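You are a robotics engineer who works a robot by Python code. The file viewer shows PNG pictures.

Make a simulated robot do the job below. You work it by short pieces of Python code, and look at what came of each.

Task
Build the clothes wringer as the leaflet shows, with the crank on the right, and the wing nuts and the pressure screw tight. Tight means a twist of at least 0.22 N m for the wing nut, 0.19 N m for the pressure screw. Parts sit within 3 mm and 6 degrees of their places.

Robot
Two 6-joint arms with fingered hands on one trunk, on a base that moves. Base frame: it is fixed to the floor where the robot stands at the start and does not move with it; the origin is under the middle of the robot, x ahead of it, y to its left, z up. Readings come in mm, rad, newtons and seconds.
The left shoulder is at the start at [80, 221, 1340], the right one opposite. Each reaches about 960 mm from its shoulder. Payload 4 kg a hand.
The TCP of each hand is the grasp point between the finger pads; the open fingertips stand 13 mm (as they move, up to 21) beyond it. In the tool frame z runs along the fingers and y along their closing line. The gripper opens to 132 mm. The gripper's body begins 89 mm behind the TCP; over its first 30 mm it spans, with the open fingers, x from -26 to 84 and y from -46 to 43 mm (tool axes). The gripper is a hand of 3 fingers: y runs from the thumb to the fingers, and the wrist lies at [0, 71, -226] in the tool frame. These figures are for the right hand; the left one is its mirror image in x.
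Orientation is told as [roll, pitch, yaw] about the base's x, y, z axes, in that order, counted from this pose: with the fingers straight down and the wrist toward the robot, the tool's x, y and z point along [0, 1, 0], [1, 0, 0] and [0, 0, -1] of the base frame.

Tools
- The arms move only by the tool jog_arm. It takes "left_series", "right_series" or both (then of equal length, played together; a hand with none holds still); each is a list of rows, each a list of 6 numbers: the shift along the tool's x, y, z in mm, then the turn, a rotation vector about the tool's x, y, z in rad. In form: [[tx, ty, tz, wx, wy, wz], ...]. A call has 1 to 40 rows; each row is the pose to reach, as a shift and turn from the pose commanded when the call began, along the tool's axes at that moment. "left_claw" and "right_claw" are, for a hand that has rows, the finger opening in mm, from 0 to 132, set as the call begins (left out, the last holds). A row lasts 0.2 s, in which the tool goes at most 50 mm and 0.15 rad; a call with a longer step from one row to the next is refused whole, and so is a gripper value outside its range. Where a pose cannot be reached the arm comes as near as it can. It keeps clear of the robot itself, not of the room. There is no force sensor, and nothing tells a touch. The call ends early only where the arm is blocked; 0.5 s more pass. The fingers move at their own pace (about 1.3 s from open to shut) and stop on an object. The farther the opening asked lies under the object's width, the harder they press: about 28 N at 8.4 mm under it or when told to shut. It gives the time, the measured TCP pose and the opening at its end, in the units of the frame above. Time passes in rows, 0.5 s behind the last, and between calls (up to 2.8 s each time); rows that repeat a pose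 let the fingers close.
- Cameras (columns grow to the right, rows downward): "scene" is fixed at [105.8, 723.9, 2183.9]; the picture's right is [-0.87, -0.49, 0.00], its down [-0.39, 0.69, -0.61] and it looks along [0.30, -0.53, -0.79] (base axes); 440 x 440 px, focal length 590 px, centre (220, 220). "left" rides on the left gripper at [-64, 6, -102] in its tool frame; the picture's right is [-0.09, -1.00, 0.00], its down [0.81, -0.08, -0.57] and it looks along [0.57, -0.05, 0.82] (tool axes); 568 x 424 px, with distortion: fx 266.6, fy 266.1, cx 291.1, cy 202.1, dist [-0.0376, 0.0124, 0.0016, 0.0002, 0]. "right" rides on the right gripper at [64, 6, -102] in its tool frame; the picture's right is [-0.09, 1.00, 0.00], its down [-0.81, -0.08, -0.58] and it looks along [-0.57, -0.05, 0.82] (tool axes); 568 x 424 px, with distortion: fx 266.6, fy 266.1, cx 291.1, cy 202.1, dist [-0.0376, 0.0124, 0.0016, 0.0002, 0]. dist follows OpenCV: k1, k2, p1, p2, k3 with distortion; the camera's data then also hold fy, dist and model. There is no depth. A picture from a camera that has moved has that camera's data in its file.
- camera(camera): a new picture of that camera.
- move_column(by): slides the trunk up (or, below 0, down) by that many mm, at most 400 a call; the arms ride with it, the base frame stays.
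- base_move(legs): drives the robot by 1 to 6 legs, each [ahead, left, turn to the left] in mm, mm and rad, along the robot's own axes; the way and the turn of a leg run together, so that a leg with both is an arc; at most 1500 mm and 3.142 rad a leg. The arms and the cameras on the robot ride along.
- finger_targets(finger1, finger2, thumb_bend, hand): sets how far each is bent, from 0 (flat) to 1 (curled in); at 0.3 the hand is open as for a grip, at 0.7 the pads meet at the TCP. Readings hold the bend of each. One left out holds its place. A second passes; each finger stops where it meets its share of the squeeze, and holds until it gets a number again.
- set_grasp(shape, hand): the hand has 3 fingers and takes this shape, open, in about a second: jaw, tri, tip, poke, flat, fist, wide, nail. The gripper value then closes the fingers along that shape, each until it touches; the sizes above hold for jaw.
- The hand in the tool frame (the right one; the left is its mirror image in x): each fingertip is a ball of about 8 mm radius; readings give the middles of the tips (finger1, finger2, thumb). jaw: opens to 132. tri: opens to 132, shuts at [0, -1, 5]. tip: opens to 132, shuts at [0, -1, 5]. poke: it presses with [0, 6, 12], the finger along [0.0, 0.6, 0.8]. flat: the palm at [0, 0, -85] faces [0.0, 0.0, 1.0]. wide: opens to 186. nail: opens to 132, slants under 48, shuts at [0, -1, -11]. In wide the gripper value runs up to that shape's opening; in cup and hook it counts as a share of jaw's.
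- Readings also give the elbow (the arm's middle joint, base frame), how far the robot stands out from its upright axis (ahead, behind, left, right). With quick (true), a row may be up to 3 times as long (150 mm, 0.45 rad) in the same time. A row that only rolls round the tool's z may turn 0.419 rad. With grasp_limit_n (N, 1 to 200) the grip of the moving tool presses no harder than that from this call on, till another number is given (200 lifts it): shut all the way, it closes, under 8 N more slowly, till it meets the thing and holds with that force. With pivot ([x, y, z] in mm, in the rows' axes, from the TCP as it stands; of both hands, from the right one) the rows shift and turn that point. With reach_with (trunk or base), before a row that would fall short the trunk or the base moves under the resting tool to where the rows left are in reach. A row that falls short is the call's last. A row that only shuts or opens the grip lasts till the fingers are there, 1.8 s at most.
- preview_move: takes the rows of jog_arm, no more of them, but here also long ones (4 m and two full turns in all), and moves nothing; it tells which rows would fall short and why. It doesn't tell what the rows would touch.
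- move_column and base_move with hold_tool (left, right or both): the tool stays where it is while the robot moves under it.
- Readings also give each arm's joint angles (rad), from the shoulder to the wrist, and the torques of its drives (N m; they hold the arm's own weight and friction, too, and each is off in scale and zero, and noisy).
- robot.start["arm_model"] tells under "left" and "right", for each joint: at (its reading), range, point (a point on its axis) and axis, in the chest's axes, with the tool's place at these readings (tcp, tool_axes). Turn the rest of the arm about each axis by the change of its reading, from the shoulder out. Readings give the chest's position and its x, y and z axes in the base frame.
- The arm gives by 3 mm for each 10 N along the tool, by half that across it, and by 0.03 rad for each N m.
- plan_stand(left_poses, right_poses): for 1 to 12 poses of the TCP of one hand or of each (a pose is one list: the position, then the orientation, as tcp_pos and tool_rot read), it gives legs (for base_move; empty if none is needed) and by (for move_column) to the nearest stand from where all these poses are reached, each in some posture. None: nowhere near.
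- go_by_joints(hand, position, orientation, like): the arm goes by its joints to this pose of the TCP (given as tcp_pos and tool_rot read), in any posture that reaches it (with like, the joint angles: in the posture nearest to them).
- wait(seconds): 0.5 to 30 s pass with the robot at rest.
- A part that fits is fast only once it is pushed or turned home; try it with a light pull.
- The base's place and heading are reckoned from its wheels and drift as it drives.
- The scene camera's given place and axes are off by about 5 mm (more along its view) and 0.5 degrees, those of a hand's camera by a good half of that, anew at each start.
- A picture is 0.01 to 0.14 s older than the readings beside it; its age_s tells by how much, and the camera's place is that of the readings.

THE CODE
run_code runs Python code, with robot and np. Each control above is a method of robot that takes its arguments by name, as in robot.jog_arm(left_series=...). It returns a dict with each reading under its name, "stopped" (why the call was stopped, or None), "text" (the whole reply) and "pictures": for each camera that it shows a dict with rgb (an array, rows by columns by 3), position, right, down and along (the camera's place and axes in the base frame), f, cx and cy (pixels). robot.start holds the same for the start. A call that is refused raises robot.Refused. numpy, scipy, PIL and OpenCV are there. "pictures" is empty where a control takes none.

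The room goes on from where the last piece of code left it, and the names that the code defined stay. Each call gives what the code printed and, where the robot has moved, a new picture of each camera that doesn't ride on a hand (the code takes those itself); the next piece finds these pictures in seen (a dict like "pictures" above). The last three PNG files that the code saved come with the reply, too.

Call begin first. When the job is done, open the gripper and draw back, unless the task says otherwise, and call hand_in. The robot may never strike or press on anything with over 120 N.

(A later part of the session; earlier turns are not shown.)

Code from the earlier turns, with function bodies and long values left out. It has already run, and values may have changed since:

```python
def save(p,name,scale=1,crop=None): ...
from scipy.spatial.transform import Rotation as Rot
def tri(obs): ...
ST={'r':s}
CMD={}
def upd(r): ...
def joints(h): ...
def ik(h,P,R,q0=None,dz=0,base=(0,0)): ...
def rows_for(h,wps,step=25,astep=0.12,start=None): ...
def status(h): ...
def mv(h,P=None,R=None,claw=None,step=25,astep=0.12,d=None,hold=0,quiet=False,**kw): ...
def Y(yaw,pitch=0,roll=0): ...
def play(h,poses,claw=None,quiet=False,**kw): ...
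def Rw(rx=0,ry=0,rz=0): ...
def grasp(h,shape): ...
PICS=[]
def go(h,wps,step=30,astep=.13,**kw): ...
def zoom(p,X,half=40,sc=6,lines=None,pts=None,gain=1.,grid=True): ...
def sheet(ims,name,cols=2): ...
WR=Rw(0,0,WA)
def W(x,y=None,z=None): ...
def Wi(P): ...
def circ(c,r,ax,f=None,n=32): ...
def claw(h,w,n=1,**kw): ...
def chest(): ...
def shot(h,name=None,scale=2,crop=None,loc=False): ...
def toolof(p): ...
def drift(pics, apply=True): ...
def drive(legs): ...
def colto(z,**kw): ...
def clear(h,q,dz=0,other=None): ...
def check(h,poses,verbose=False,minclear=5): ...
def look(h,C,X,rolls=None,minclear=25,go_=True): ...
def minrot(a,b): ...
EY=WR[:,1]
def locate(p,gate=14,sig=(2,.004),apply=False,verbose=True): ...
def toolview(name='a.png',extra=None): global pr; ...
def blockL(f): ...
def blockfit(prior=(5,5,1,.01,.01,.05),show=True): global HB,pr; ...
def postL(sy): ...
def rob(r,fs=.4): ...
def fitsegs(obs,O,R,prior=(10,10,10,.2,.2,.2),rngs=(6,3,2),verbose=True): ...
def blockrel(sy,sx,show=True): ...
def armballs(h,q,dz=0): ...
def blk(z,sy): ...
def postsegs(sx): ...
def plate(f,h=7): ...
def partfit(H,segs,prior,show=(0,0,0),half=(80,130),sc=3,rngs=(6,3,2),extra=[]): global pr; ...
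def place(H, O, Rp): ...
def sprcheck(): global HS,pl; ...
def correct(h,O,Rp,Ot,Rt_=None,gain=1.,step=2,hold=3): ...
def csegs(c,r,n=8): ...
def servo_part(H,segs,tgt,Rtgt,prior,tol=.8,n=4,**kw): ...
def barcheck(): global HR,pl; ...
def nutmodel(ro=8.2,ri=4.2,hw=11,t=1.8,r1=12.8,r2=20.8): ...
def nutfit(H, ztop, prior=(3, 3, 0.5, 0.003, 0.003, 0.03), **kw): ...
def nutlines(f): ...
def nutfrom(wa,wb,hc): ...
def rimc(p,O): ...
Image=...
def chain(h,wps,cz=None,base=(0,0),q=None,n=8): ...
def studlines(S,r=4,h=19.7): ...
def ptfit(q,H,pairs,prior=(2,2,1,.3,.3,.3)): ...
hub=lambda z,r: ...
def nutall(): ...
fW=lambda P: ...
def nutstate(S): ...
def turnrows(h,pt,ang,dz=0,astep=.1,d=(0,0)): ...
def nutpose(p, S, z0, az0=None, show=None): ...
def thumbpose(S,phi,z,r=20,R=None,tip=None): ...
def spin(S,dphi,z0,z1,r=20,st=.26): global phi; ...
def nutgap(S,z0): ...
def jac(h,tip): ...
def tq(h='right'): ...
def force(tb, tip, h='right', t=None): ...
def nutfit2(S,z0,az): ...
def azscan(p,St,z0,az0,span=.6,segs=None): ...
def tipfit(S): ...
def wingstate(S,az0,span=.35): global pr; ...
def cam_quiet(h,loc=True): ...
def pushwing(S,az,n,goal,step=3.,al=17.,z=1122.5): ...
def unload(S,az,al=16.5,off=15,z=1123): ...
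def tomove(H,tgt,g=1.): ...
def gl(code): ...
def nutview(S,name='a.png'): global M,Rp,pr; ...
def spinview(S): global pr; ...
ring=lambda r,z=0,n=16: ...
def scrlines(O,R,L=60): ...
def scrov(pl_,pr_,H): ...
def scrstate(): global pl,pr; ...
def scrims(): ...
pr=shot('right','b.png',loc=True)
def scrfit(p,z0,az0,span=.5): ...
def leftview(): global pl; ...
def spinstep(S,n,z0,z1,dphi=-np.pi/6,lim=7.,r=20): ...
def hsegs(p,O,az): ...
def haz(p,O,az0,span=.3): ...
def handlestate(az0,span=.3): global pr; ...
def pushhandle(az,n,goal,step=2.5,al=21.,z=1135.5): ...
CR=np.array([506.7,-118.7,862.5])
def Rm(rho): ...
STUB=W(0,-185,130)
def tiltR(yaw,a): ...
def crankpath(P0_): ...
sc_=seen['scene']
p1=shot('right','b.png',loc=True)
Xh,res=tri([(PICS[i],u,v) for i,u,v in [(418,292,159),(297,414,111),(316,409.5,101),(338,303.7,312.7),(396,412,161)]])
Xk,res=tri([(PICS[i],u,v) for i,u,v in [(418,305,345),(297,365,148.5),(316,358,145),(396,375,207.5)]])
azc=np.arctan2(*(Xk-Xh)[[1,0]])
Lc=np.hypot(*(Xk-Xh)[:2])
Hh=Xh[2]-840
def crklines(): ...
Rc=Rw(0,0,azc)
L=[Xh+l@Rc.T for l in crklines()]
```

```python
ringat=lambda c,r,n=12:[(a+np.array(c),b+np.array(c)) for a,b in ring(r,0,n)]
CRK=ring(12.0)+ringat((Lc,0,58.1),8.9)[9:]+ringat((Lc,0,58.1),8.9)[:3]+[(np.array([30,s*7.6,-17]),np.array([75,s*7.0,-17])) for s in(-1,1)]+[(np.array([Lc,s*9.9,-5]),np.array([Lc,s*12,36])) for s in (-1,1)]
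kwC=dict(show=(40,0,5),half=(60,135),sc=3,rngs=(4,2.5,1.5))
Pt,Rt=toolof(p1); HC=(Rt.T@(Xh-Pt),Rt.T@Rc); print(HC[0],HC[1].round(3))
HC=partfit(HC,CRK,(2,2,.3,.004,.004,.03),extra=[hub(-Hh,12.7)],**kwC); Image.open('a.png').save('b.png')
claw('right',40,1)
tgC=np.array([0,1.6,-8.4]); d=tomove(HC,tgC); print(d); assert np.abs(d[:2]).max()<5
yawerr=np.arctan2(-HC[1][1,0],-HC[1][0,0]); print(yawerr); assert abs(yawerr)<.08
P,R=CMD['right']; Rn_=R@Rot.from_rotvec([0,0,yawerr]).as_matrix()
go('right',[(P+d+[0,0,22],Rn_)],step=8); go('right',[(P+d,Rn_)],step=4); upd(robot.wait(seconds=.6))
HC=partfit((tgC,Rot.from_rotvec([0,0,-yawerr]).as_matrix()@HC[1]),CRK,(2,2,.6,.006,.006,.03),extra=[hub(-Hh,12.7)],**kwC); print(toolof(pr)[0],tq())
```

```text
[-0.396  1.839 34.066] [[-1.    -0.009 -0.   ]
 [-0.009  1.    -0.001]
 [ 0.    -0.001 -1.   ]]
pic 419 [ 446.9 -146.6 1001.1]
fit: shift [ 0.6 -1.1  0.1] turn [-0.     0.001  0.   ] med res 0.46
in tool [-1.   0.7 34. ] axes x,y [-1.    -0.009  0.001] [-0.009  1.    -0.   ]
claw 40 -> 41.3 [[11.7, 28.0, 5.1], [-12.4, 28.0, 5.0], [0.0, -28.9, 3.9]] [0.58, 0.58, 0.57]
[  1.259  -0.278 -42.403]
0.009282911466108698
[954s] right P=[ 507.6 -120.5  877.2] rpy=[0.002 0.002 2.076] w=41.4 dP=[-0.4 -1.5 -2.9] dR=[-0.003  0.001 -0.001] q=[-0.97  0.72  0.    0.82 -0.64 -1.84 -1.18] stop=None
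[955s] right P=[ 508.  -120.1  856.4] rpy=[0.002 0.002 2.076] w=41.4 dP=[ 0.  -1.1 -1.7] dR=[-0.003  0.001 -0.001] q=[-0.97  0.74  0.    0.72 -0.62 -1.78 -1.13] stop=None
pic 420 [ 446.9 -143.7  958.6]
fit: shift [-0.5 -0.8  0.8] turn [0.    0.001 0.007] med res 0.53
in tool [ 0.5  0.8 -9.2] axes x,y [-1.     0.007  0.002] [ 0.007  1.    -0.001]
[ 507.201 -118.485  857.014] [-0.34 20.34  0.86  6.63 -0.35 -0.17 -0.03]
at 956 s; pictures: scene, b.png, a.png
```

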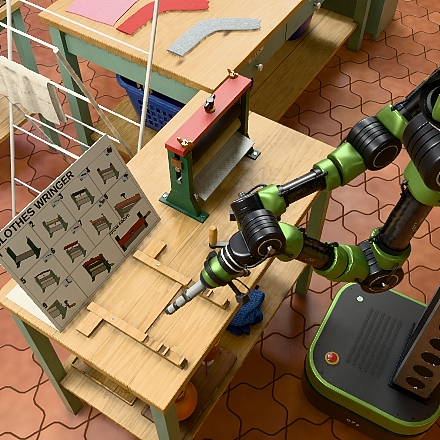

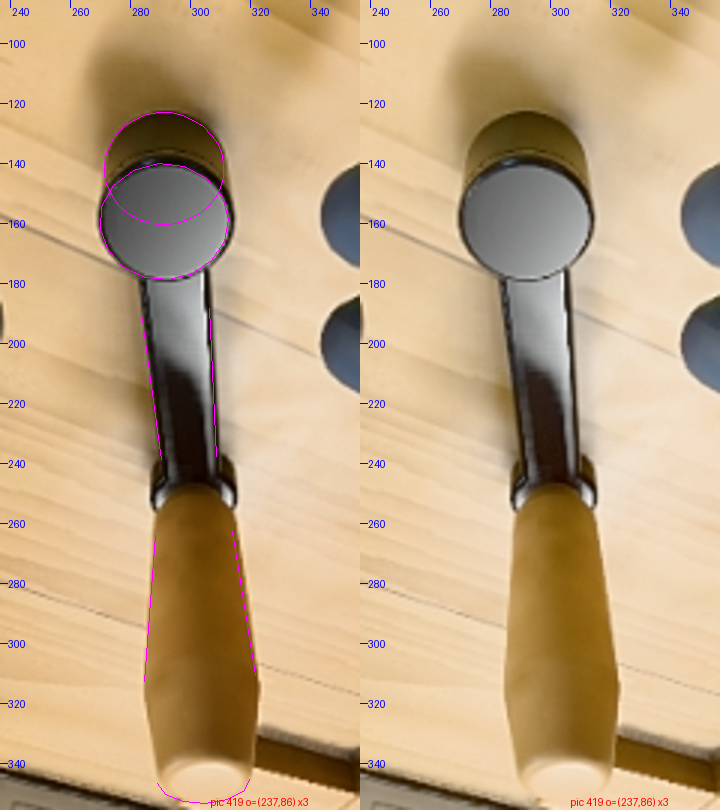

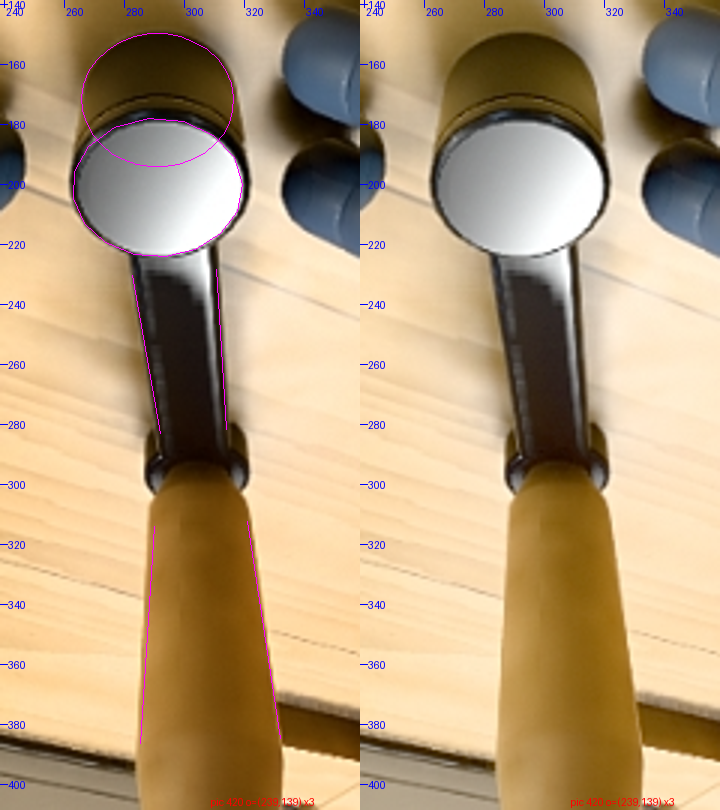

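```python
ims=[]
for f_ in (5,14,26):
    claw('right',0,2,grasp_limit_n=f_); p=cam_quiet('right',False); ims.append(zoom(p,(295,245),(60,110),3,gain=1.3))
sheet(ims,'a.png',3); status('right'); t0=tq(); print(t0)
```

```text
claw 0 -> 21.5 [[11.7, 17.4, 5.6], [-12.1, 16.4, 5.1], [0.2, -19.3, 3.9]] [0.65, 0.65, 0.63]
claw 0 -> 19.8 [[11.8, 15.3, 4.8], [-11.8, 15.7, 5.0], [0.1, -17.4, 2.9]] [0.65, 0.65, 0.64]
claw 0 -> 19.8 [[11.8, 15.3, 4.8], [-11.8, 15.7, 5.0], [-0.4, -16.6, 1.3]] [0.65, 0.66, 0.64]
[960s] right P=[ 507.8 -119.8  856.1] rpy=[0.002 0.002 2.076] w=19.8 dP=[-0.2 -0.8 -2. ] dR=[-0.003  0.001 -0.001] q=[-0.97  0.74  0.    0.72 -0.62 -1.78 -1.13] stop=None
[-0.2  20.43  0.73  6.74 -0.46 -0.15  0.01]
at 960 s; pictures: scene, a.png
```

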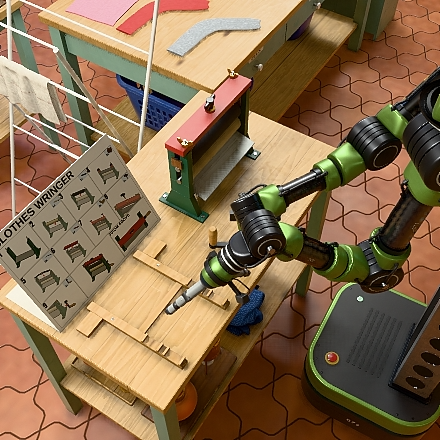

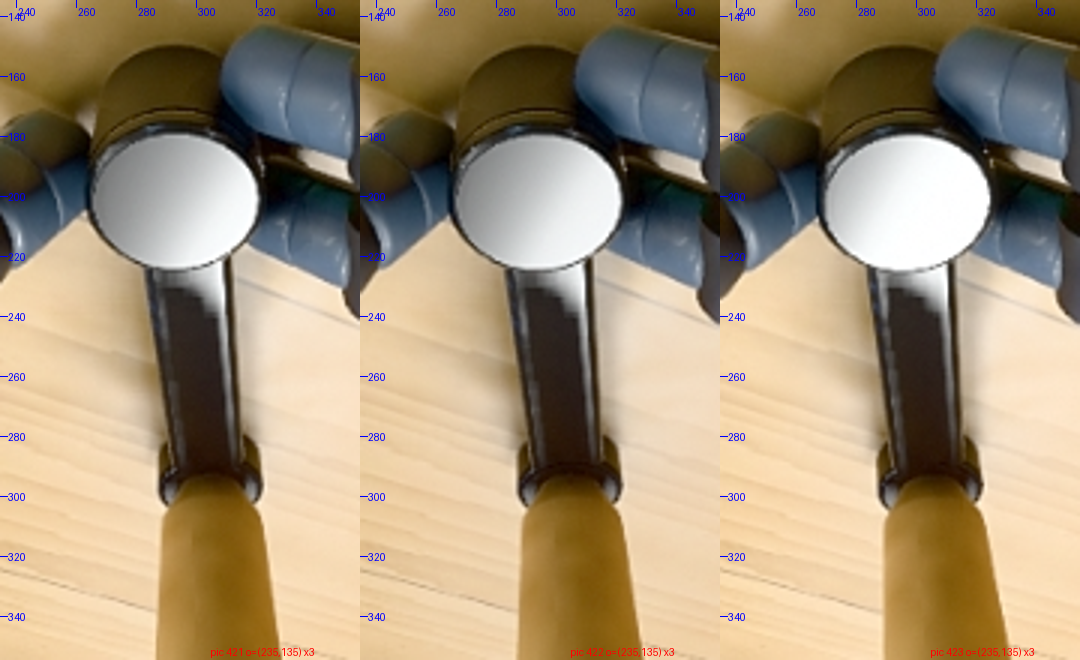

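```python
mv('right',d=[0,0,12],step=4,hold=1); print(tq()-t0,ST['r']['right_fingertips'])
p=cam_quiet('right',False); ims=ims[2:]+[zoom(p,(295,245),(60,110),3,gain=1.3)]
upd(robot.wait(seconds=1.5)); p=cam_quiet('right',False); ims+=[zoom(p,(295,245),(60,110),3,gain=1.3)]
sheet(ims,'a.png',3); print(ST['r']['right_fingertips'])
```

```text
[961s] right P=[ 508.  -119.7  869.7] rpy=[0.    0.002 2.076] w=19.8 dP=[ 0.  -0.7 -0.4] dR=[-0.002 -0.001 -0.001] q=[-0.97  0.73  0.    0.78 -0.63 -1.82 -1.16] stop=None
[-0.55  0.55 -0.04  0.66 -0.15  0.1   0.08] [[11.8, 15.3, 4.8], [-11.8, 15.7, 5.0], [-0.4, -16.6, 1.3]]
[[11.8, 15.3, 4.8], [-11.8, 15.7, 5.0], [-0.4, -15.8, 3.4]]
at 962 s; pictures: scene, a.png
```

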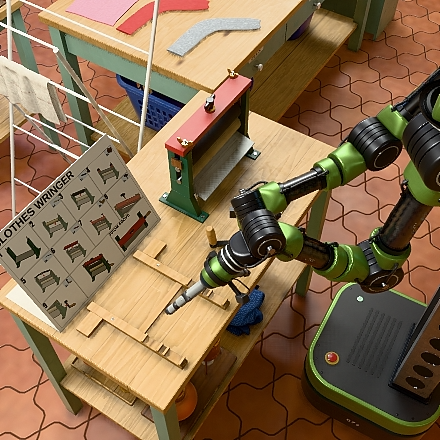

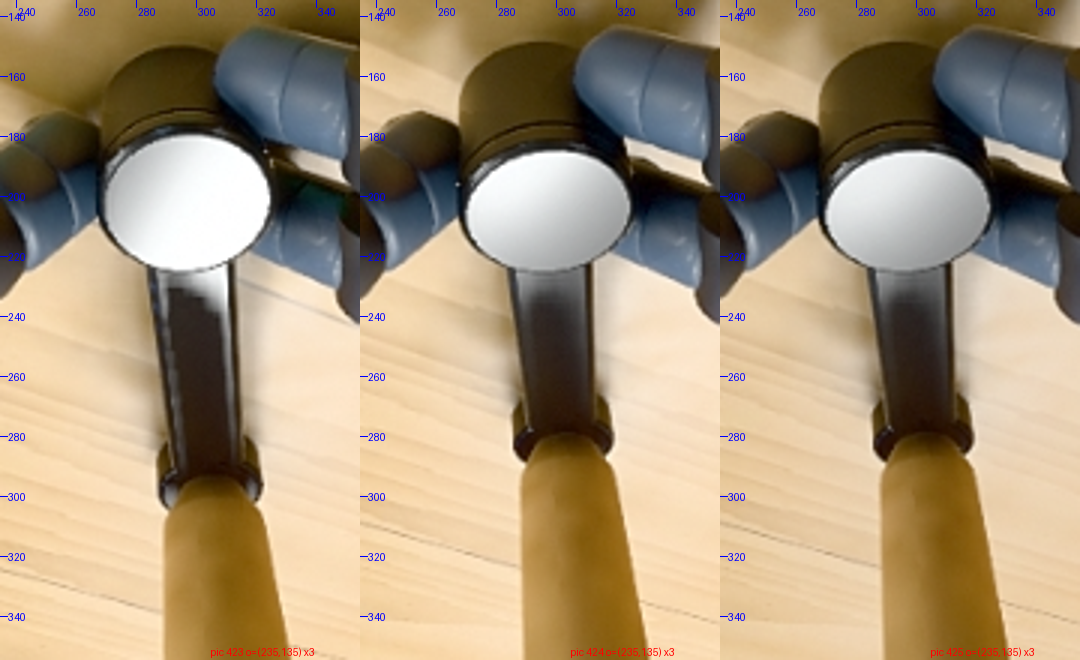

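```python
CRK=ring(11.8)+[(np.array([30,s*7.6,-17]),np.array([75,s*7.0,-17])) for s in(-1,1)]+[(np.array([Lc,s*10.2,-3]),np.array([Lc,s*12.2,30])) for s in (-1,1)]+[(np.array([Lc,s*11,-23]),np.array([Lc,s*11,-17])) for s in (-1,1)]+[(a+[0,0,-Hh+.5],b+[0,0,-Hh+.5]) for a,b in ring(12.5)[6:10]]
mv('right',d=[0,0,10],step=4,hold=1); print(tq()-t0,ST['r']['right_fingertips'])
p=cam_quiet('right',False); ims=ims[2:]+[zoom(p,(295,245),(60,110),3,gain=1.3)]
upd(robot.wait(seconds=1.)); p=cam_quiet('right',False); ims+=[zoom(p,(295,245),(60,110),3,gain=1.3)]
sheet(ims,'a.png',3); print(ST['r']['right_fingertips'])
```

```text
[964s] right P=[ 508.1 -119.6  880. ] rpy=[0.    0.002 2.076] w=19.2 dP=[ 0.1 -0.6 -0.1] dR=[-0.002 -0.001 -0.001] q=[-0.97  0.72  0.    0.82 -0.64 -1.84 -1.18] stop=None
[-0.55  1.41 -0.01  0.27 -0.01  0.17  0.11] [[11.8, 15.3, 4.8], [-11.8, 15.7, 5.0], [-0.4, -15.8, 3.4]]
[[11.4, 15.2, 3.3], [-12.3, 14.8, 4.8], [0.4, -17.4, 2.5]]
at 965 s; pictures: scene, a.png
```

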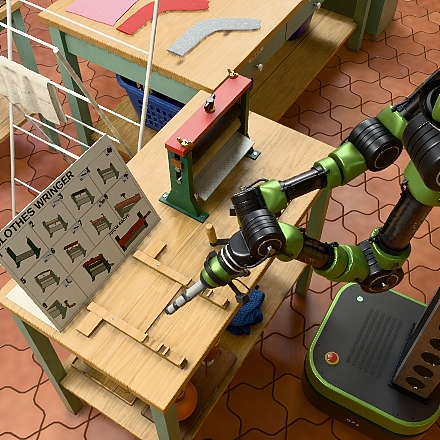

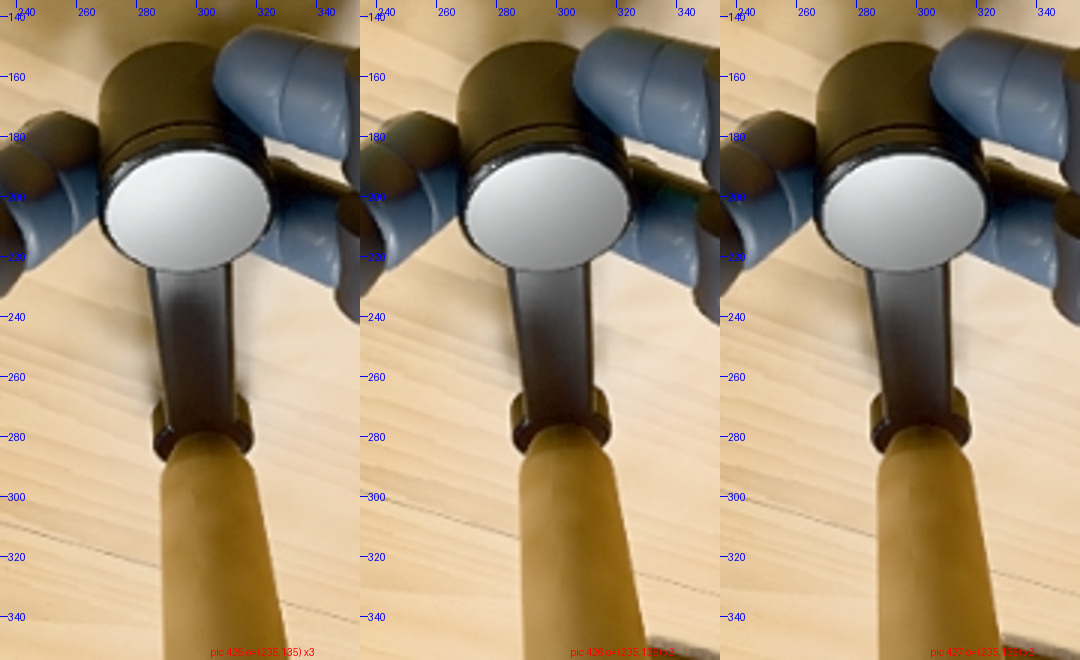

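```python
wps=[(np.array([508,-135,905.]),tiltR(2.05,.25)),(np.array([510,-215,945.]),tiltR(1.9,.75)),(np.array([515,-330,975.]),tiltR(1.7,1.25)),(np.array([535,-480,980.]),tiltR(1.55,1.57)),(np.array([570,-530,980.]),Rm(np.pi/2))]
ps=rows_for('right',wps,20,.09); q_=joints('right'); ms=[]
for P,R in ps:
    q_,e,m=ik('right',P,R,q_); ms.append(round(m,2) if e<2e-3 else 'X')
print([float(m) for m in ms])
go('right',wps[:2],step=20,astep=.09)
p=cam_quiet('right',False); ims=[zoom(p,(295,245),(110,110),2,gain=1.3)]; print(ST['r']['right_fingertips'])
assert ST['r']['right_width']>15
go('right',wps[2:],step=25,astep=.1)
pr=shot('right','b.png',loc=True); ims+=[zoom(pr,(295,245),(110,110),2,gain=1.3)]; print(ST['r']['right_fingertips']); sheet(ims,'a.png')
```

```text
[0.15, 0.13, 0.11, 0.1, 0.08, 0.08, 0.07, 0.07, 0.07, 0.09, 0.1, 0.12, 0.14, 0.15, 0.16, 0.16, 0.16, 0.16, 0.15, 0.15, 0.14, 0.13, 0.12, 0.11, 0.11, 0.11, 0.11]
[967s] right P=[ 510.4 -215.4  946. ] rpy=[-0.002 -0.752  1.895] w=19.7 dP=[ 0.4 -0.4  1. ] dR=[ 0.002 -0.001 -0.002] q=[-0.55  0.32  0.    1.63  0.06 -1.94 -1.32] stop=None
[[11.4, 15.2, 3.3], [-11.9, 14.3, 4.6], [0.4, -17.4, 2.5]]
[971s] right P=[ 570.7 -533.3  981.9] rpy=[ 2.11  -1.568 -0.602] w=19.8 dP=[ 0.7 -3.3  1.9] dR=[0.002 0.002 0.002] q=[ 0.42  0.23  0.    1.45  0.87 -1.91 -1.72] stop=None
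locate pic 429: n=5/17 near=5 dC=[-1.9  0.2  0.2] dR(mrad)=[-1.1  1.6 -1.9] sd=[0.8 0.8 0.9 2.3 3.1 2. ]
pic 429 [ 499.4 -630.6  988.8]
[[11.4, 15.2, 3.3], [-12.1, 12.8, 3.5], [0.4, -17.4, 2.5]]
at 971 s; pictures: scene, b.png, a.png
```

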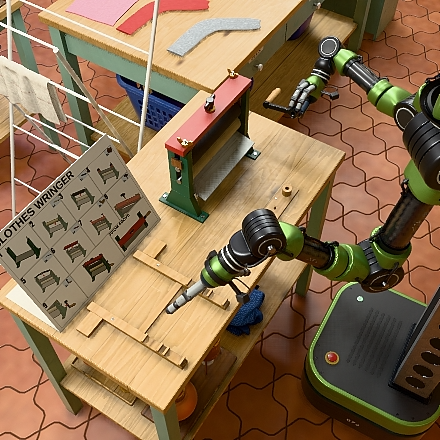

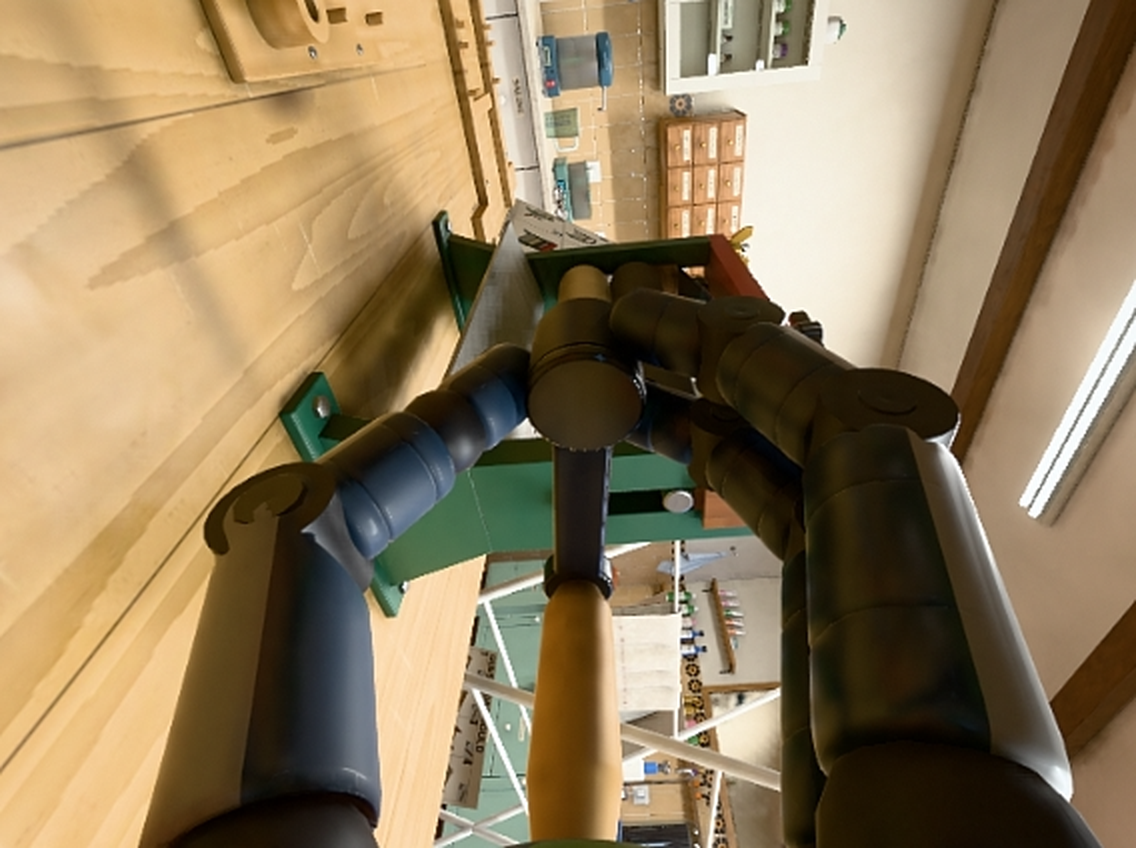

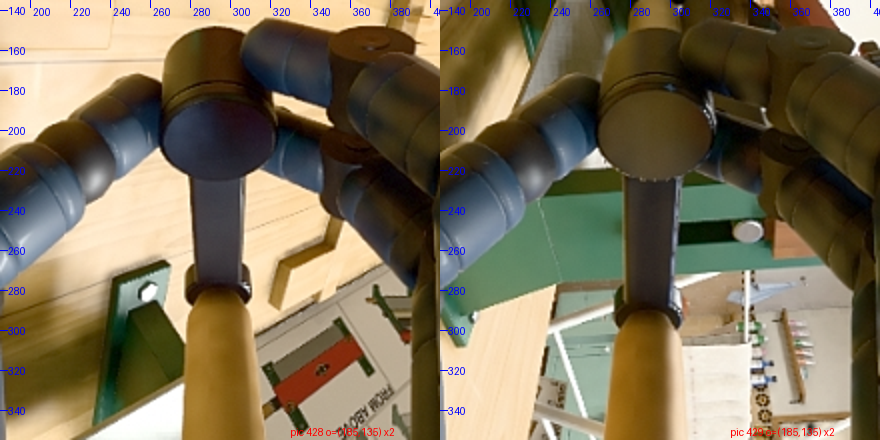

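```python
HC=(np.array([0,1.2,-8.6]),Rot.from_rotvec([0,0,.06]).as_matrix()@np.array([[-1,0,0],[0,1,0],[0,0,-1.]]))
P=STUB-EY*(17+35)-Rm(np.pi/2)@[0,1.2,0]
go('right',[(np.array([600,-535,975.]),Rm(np.pi/2)),(P,Rm(np.pi/2))],step=20); upd(robot.wait(seconds=.5))
kwC=dict(show=(30,0,-5),half=(60,110),sc=4,rngs=(6,4,2.5,1.5))
HC=partfit(HC,CRK,(1,2,1,.08,.08,.15),**kwC)
save(pr,'b.png',2,None)
grasp('left','jaw'); claw('left',75,1)
for C in ([540,-470,1140],[520,-460,1130],[520,-440,1120],[500,-450,1100]):
    try:
        P_,R_=look('left',C,STUB-EY*5,minclear=25,go_=False); print(C,'ok',P_.round(),ik('left',P_,R_)[0].round(2),clear('left',ik('left',P_,R_)[0]))
    except RuntimeError as e: print(C,e)
```

```text
[973s] right P=[ 703.9 -528.3  969. ] rpy=[ 0.359 -1.57   1.146] w=19.7 dP=[ 1.  -0.7  0.2] dR=[-0.001  0.    -0.001] q=[ 0.32  0.65  0.    0.76  0.84 -1.66 -1.86] stop=None
pic 430 [ 631.4 -625.8  977.6]
fit: shift [-0.7  0.1  1.7] turn [-0.106  0.048 -0.036] med res 0.4
in tool [  0.7   1.4 -10.3] axes x,y [-0.994 -0.098  0.045] [-0.093  0.99   0.106]
jaw 132.1 [[-11.9, 75.3, 4.7], [11.7, 75.3, 5.1], [0.0, -75.8, 4.1]]
claw 75 -> 74.9 [[-11.5, 45.5, 6.0], [12.3, 45.6, 4.4], [-0.1, -46.3, 5.0]] [0.47, 0.48, 0.47]
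look roll -0.79 [ 628. -472. 1053.] (21, 'bar')
[540, -470, 1140] ok [ 628. -472. 1053.] [-0.94  0.2   0.    1.6  -1.35 -0.71 -2.91] (62, 'arm')
look roll -1.05 [ 615. -467. 1050.] (28, 'sideR')
[520, -460, 1130] ok [ 615. -467. 1050.] [-0.98  0.22  0.    1.54 -1.59 -0.87 -2.54] (47, 'arm')
look roll -0.79 [ 617. -458. 1045.] (35, 'sideR')
[520, -440, 1120] ok [ 617. -458. 1045.] [-0.89  0.06  0.    1.66 -1.62 -0.49 -2.65] (97, 'arm')
IK fail at 6 of 22 [ 511.  -46. 1032.] [ 0.31  0.07  0.    2.29 -0.25 -2.01 -1.89] 0.007
look roll -1.05 [ 605. -462. 1035.] (43, 'sideR')
[500, -450, 1100] ok [ 605. -462. 1035.] [-0.99  0.17  0.    1.47 -1.89 -0.87 -2.25] (73, 'arm')
at 977 s; pictures: scene, a.png, b.png
```

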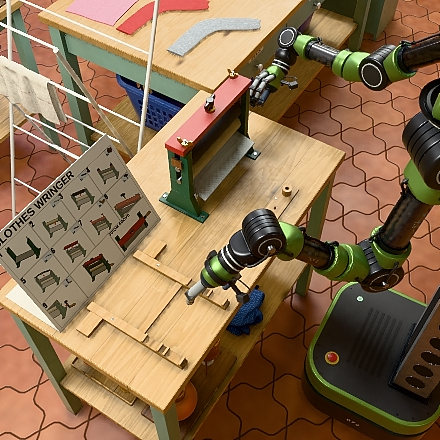

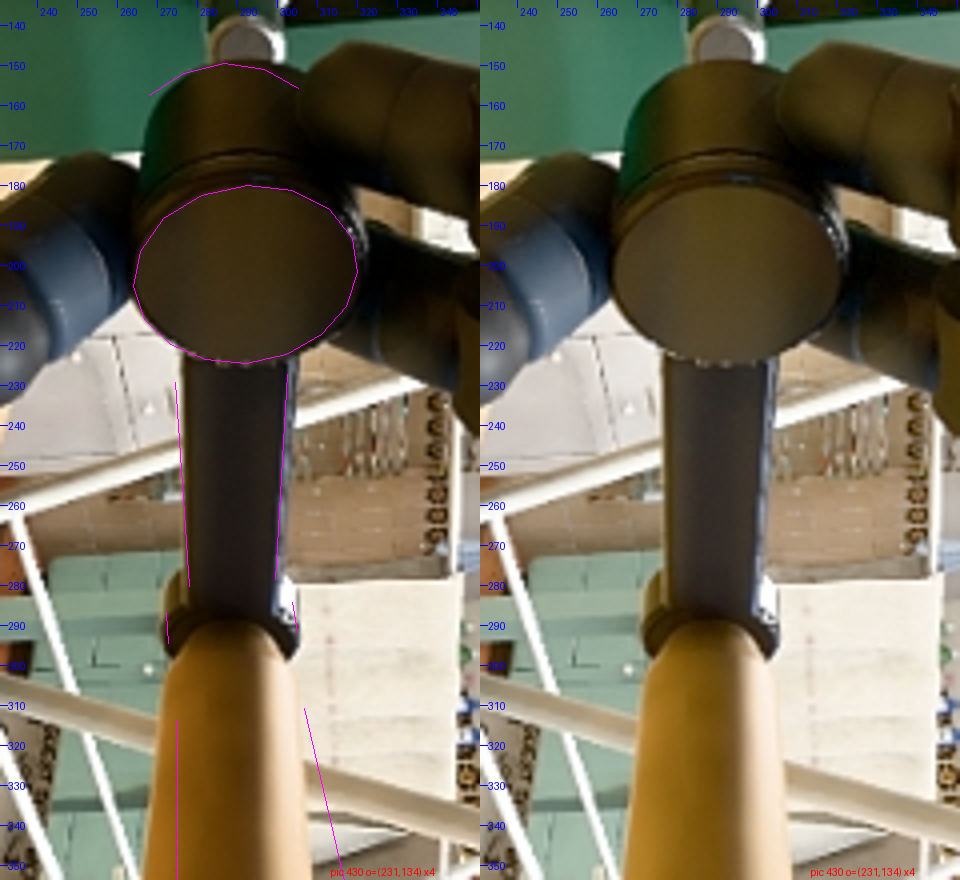

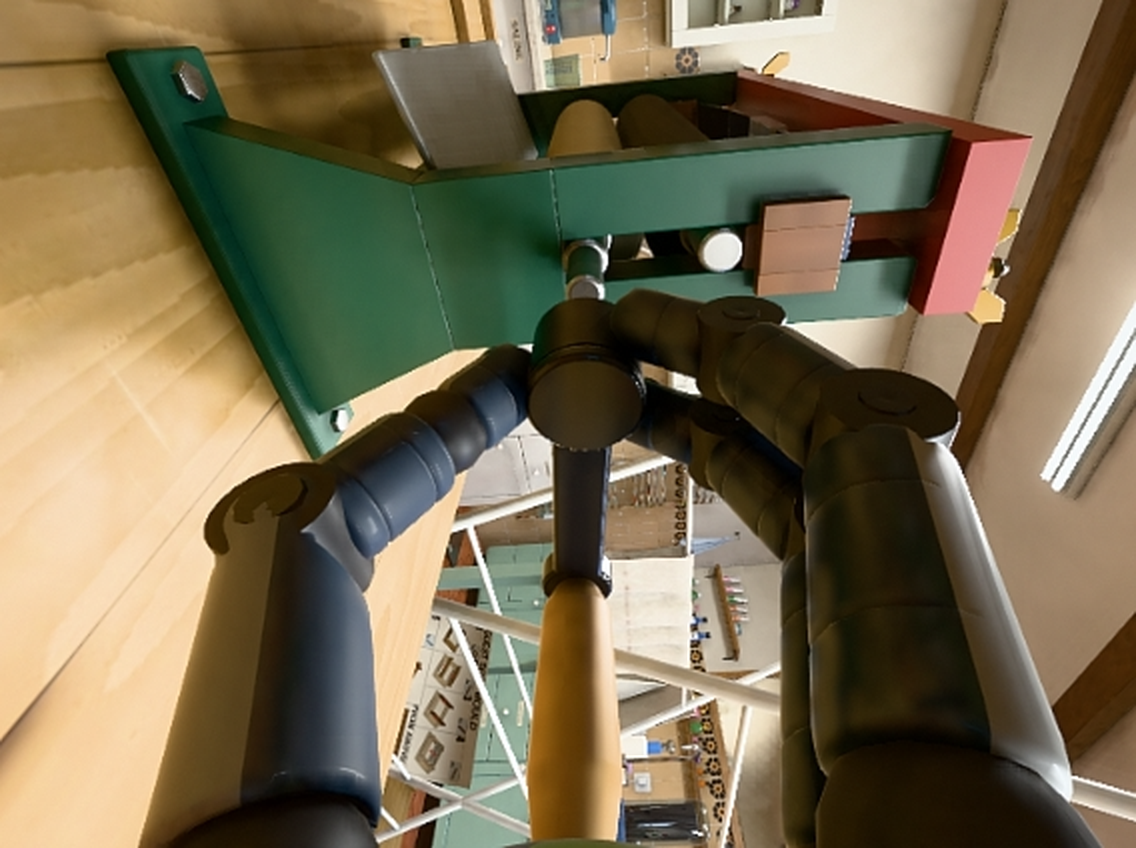

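```python
look('left',[520,-440,1120],STUB-EY*5,minclear=25)
upd(robot.wait(seconds=.5))
pl=shot('left','b.png',loc=True); pr=shot('right')
def stublines(): 
    return [circ((0,-185,130),6,1),circ((0,-158,130),6,1),circ((0,-158,130),8,1),W(np.array([[-32,-155,100],[-32,-155,250],[32,-155,250],[32,-155,100]]))]
sheet([zoom(pl,STUB-EY*15,(70,60),5,gain=1.6,lines=stublines()),zoom(pr,STUB,(70,60),5,gain=1.6,lines=stublines())],'a.png')
```

```text
look roll -0.79 [ 617. -458. 1045.] (35, 'sideR')
[982s] left P=[ 621.8 -459.1 1043.5] rpy=[-1.348  0.507  1.889] w=75.2 dP=[ 4.6 -1.2 -1.3] dR=[-0.005  0.001  0.002] q=[-0.89  0.07  0.    1.66 -1.64 -0.49 -2.63] stop=None
locate pic 431: n=2/2 near=2 dC=[-0.7 -0.3 -0.2] dR(mrad)=[-0.4  0.8 -0.2] sd=[1.2 1.1 1.9 3.5 3.4 3.9]
pic 431 [ 524.1 -441.2 1119.3]
pic 432 [ 631.8 -626.6  975.1]
at 983 s; pictures: scene, b.png, a.png
```

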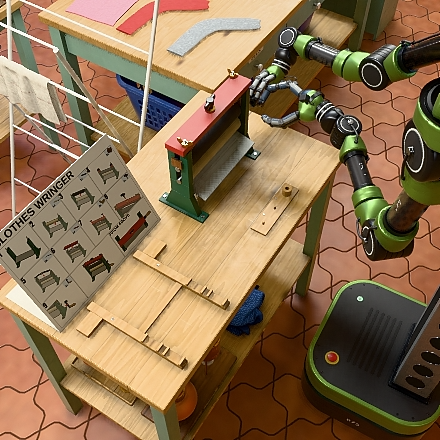

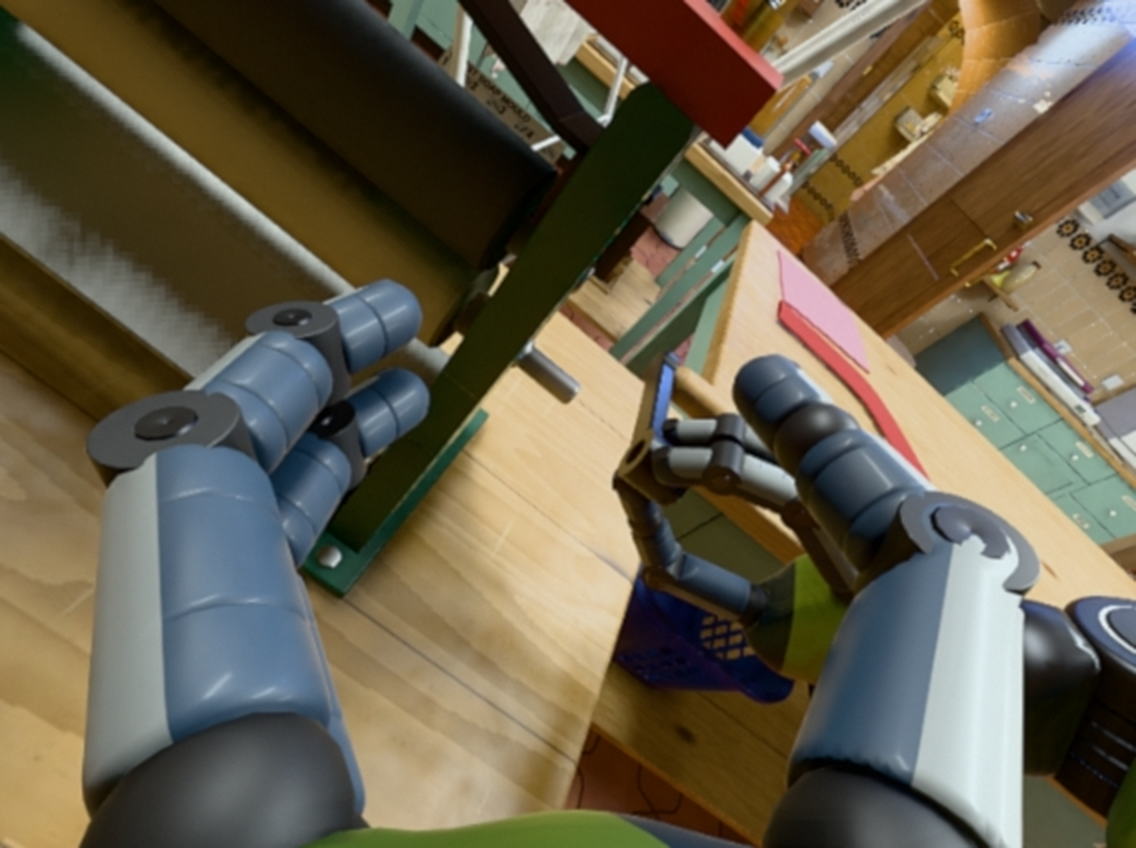

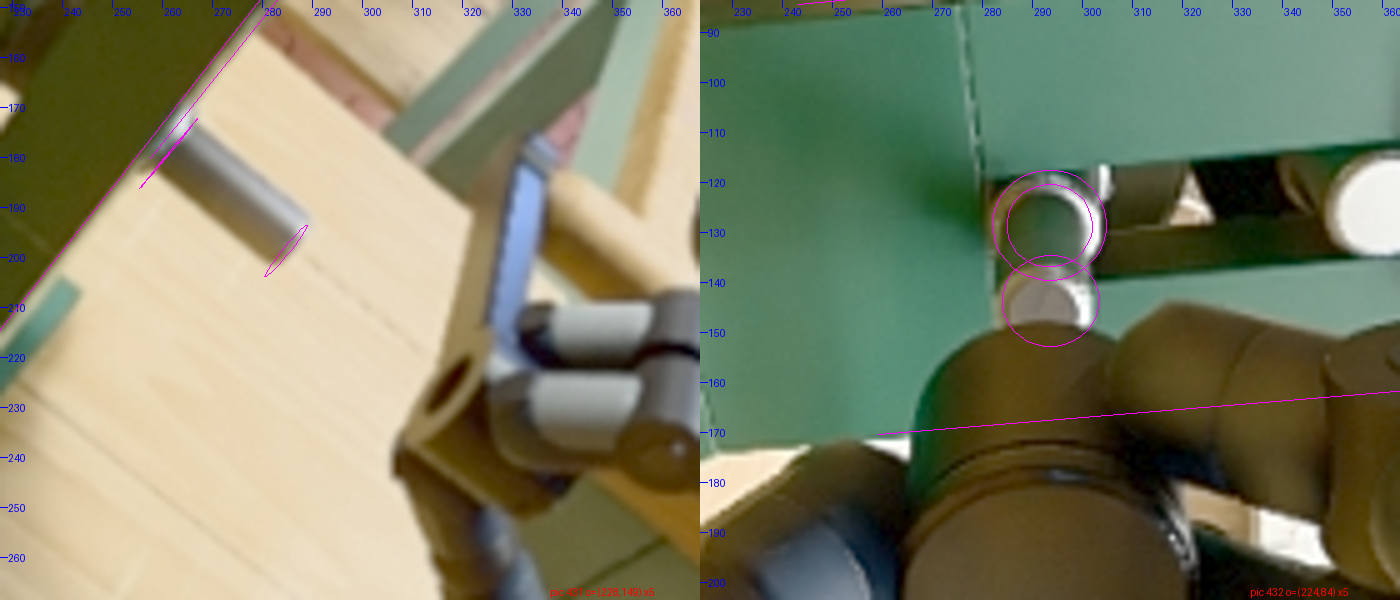

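```python
def sil(p,O,R,c,z0,r0,z1,r1,sides=(-1,1)):
    v=R.T@(p['position']-O)-np.array([c[0],c[1],0]); n=np.array([-v[1],v[0],0]); D=np.linalg.norm(n); n/=D; u=np.array([v[0],v[1],0])/D
    f=lambda r,z,s:np.array([c[0],c[1],z])+r*(s*n*np.sqrt(1-(r/D)**2)+u*r/D)
    return [(f(r0,z0,s),f(r1,z1,s)) for s in sides]
def crksegs(p,O,R):
    if p['hand']=='right':
        return ring(11.8)+sil(p,O,R,(Lc,0),-2,10.2,30,12.1)+sil(p,O,R,(Lc,0),-23,11,-16,11)+sil(p,O,R,(0,0),-24,12.6,-8,12.6,(-1,))+[(np.array([30,s*7.6,-17]),np.array([75,s*7.0,-17])) for s in(-1,1)]+[(a+[0,0,-Hh+.5],b+[0,0,-Hh+.5]) for a,b in ring(12.5)[6:10]]+ringat((Lc,0,-15.5),10.7,12)[4:8]
    return ringat((0,0,-Hh),6.5,12)+sil(p,O,R,(0,0),-24,12.6,-8,12.6,(1,-1))[:]+sil(p,O,R,(Lc,0),-8,9.8,20,11.5)+[(np.array([25,s*7.6,-Hh+1]),np.array([75,s*7.0,-Hh+1])) for s in(-1,)]
Xs,res=tri([(pr,292.7,144.5),(pl,285.2,197.7)]); print('stub end',Wi(Xs).round(1),res)
Pt,Rt=toolof(pr); HC=(np.array([0.2,1.3,-9]),Rot.from_rotvec([0,0,.115]).as_matrix()@Rot.from_rotvec([0,-.035,0]).as_matrix()@np.array([[-1,0,0],[0,1,0],[0,0,-1.]]))
O=Pt+Rt@HC[0]; Rp=Rt@HC[1]
def crkshow(O,Rp,name='a.png'):
    f=lambda p:[O+np.array(s)@Rp.T for s in crksegs(p,O,Rp)]+stublines()[:3]
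    sheet([zoom(pl,O-20*Rp[:,2]+20*Rp[:,0],(65,65),6,gain=1.6,lines=f(pl)),zoom(pr,(295,250),(65,130),3,gain=1.6,lines=f(pr))],name)
crkshow(O,Rp)
```

```text
stub end [   0.8 -184.6  129.8] [array([0.8, 0.6]), array([-0.5,  0.4])]
at 983 s; pictures: a.png
```

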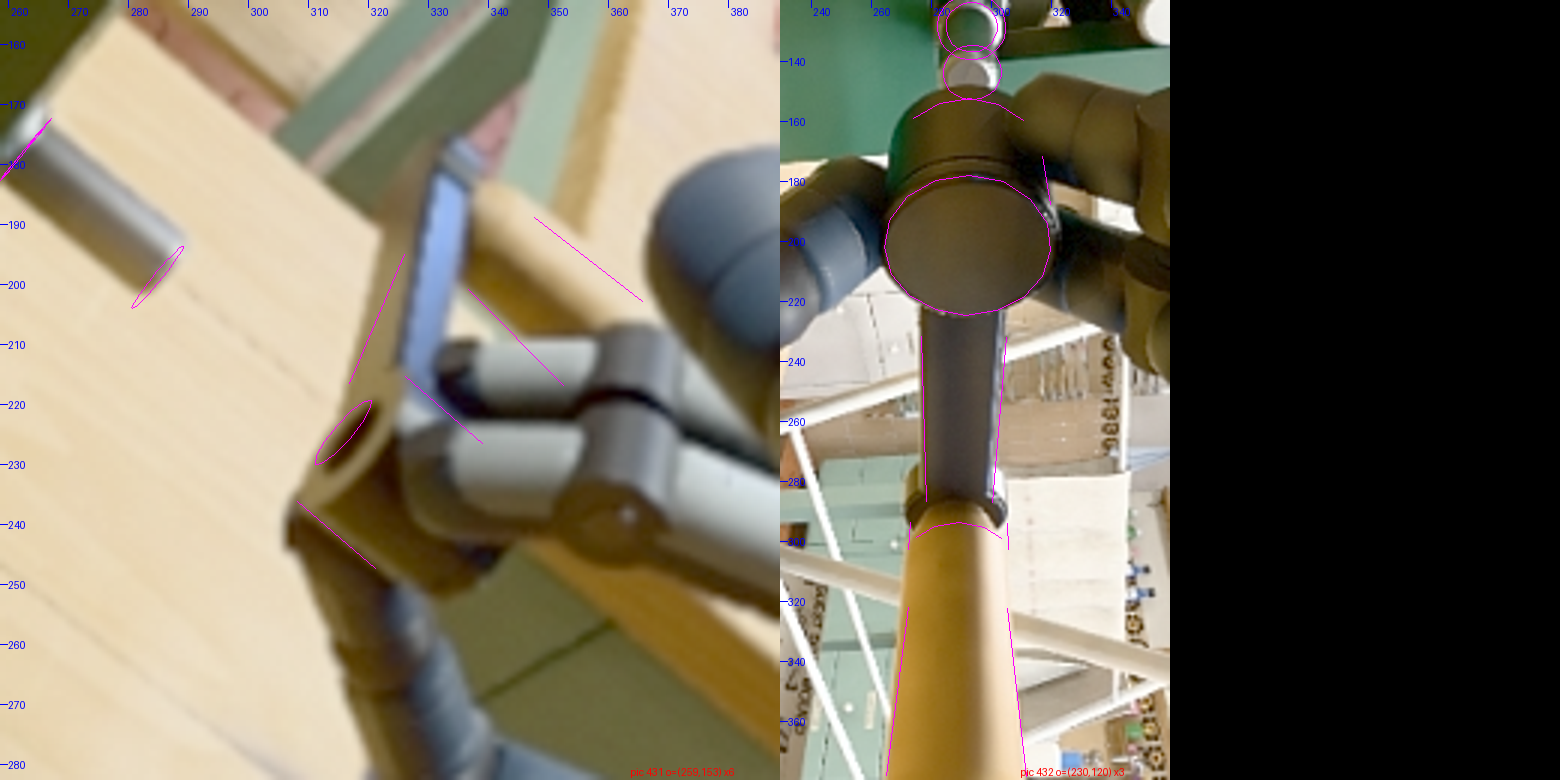

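```python
def crkfit(prior=(1,1,1,.03,.03,.05),rngs=(4,2.5,1.5),name='a.png'):
    global HC
    Pt,Rt=toolof(pr); O=Pt+Rt@HC[0]; Rp=Rt@HC[1]
    O,Rp=fitsegs([(p,crksegs(p,O,Rp)) for p in (pr,pl)],O,Rp,prior=prior,rngs=rngs)
    HC=(Rt.T@(O-Pt),Rt.T@Rp); Mo=O-Hh*Rp[:,2]
    print('in tool',HC[0].round(1),HC[1][:,2].round(3),'| socket-stub (local)',(WR.T@(Mo-Xs)).round(1),'axis local',(WR.T@-Rp[:,2]).round(3),'arm',(WR.T@Rp[:,0]).round(2))
    crkshow(O,Rp,name); return Mo,Rp
HC=(np.array([0.2,1.3,-9]),Rot.from_rotvec([0,0,.115]).as_matrix()@Rot.from_rotvec([0,.05,0]).as_matrix()@np.array([[-1,0,0],[0,1,0],[0,0,-1.]]))
Mo,Rp=crkfit()
```

```text
fit: shift [0.3 0.2 0.6] turn [-0.025 -0.016 -0.011] med res 0.37
in tool [-0.2  1.5 -9.6] [-0.037  0.021 -0.999] | socket-stub (local) [ -1.3 -38.2  -1.1] axis local [-0.035  0.999 -0.021] arm [ 0.99  0.03 -0.13]
at 983 s; pictures: a.png
```

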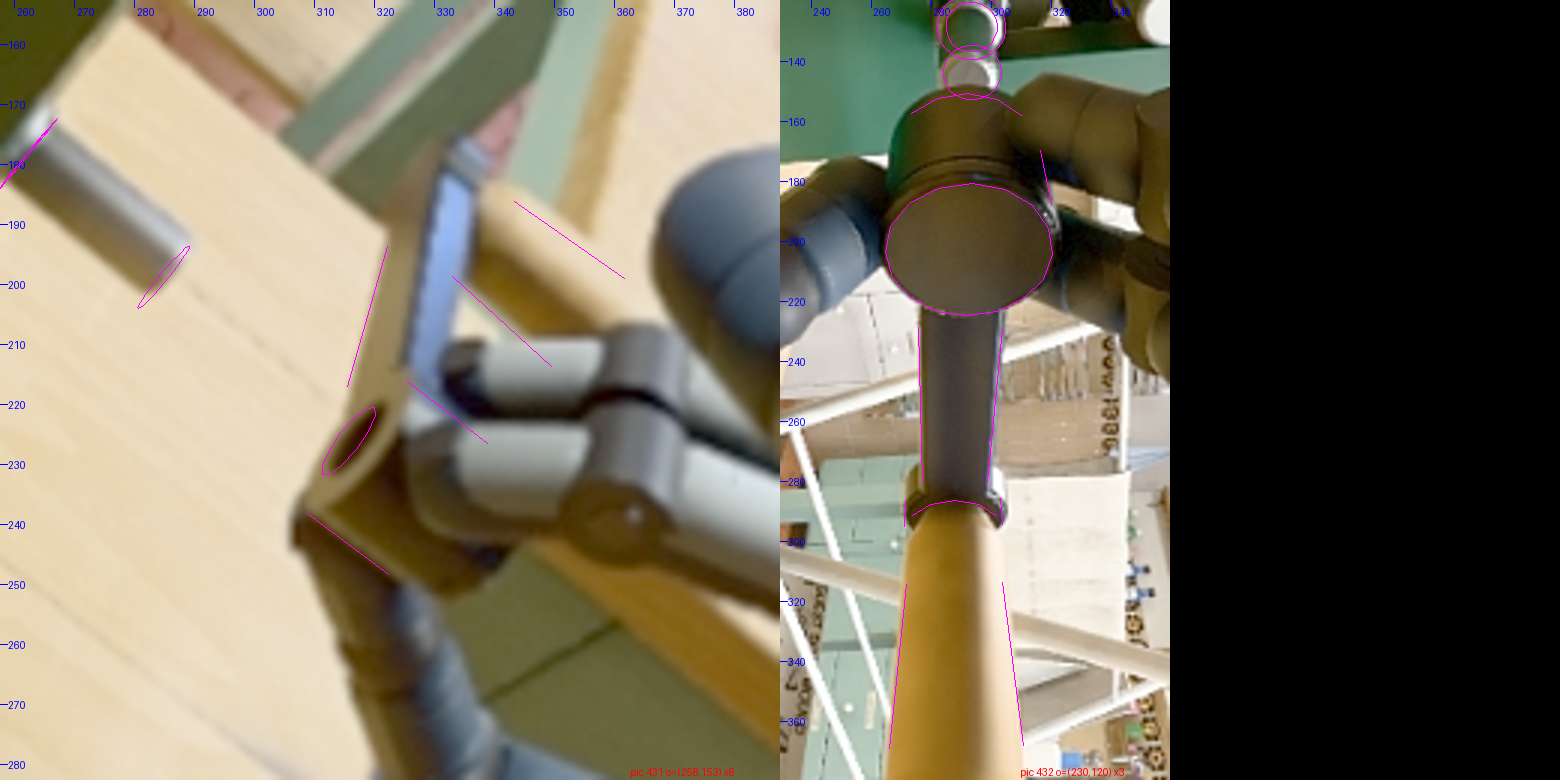

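```python
def crkmove(gap,g=1.,step=5,hold=2):
    Rd=Rot.from_rotvec(g*Rot.from_matrix(minrot(-Rp[:,2],EY)).as_rotvec()).as_matrix(); Pt,Rt=toolof(pr); P,R=CMD['right']
    e=Xs-EY*gap-Mo; ax=EY*(e@EY); Pn=P+ax+g*(e-ax)+(Rd-np.eye(3))@(Pt-Mo); print('move',(WR.T@(Pn-P)).round(1))
    ps=rows_for('right',[(Pn,Rd@R)],step,.015); assert check('right',ps); play('right',ps+[ps[-1]]*hold)
crkmove(7)
pl=cam_quiet('left',False); pr=cam_quiet('right',False); Mo,Rp=crkfit(prior=(.6,.6,.6,.02,.02,.05),rngs=(3,2,1.5)); t0=tq(); print(t0)
```

```text
move [ 0.7 31.2  0.8]
[985s] right P=[ 705.2 -496.9  970.4] rpy=[ 3.084 -1.549 -1.609] w=19.0 dP=[-0.3 -0.5  0.8] dR=[0.    0.001 0.004] q=[ 0.27  0.59  0.    0.85  0.88 -1.62 -1.78] stop=None
fit: shift [ 0.3 -0.1 -0.6] turn [-0.003 -0.001  0.   ] med res 0.37
in tool [-0.5  1.3 -9. ] [-0.037  0.023 -0.999] | socket-stub (local) [ 0.8 -4.8  0.4] axis local [-0.004  1.     0.001] arm [ 0.99  0.   -0.13]
[-0.69 19.12  0.72  7.42  1.55 -0.15 -0.03]
at 985 s; pictures: scene, a.png
```

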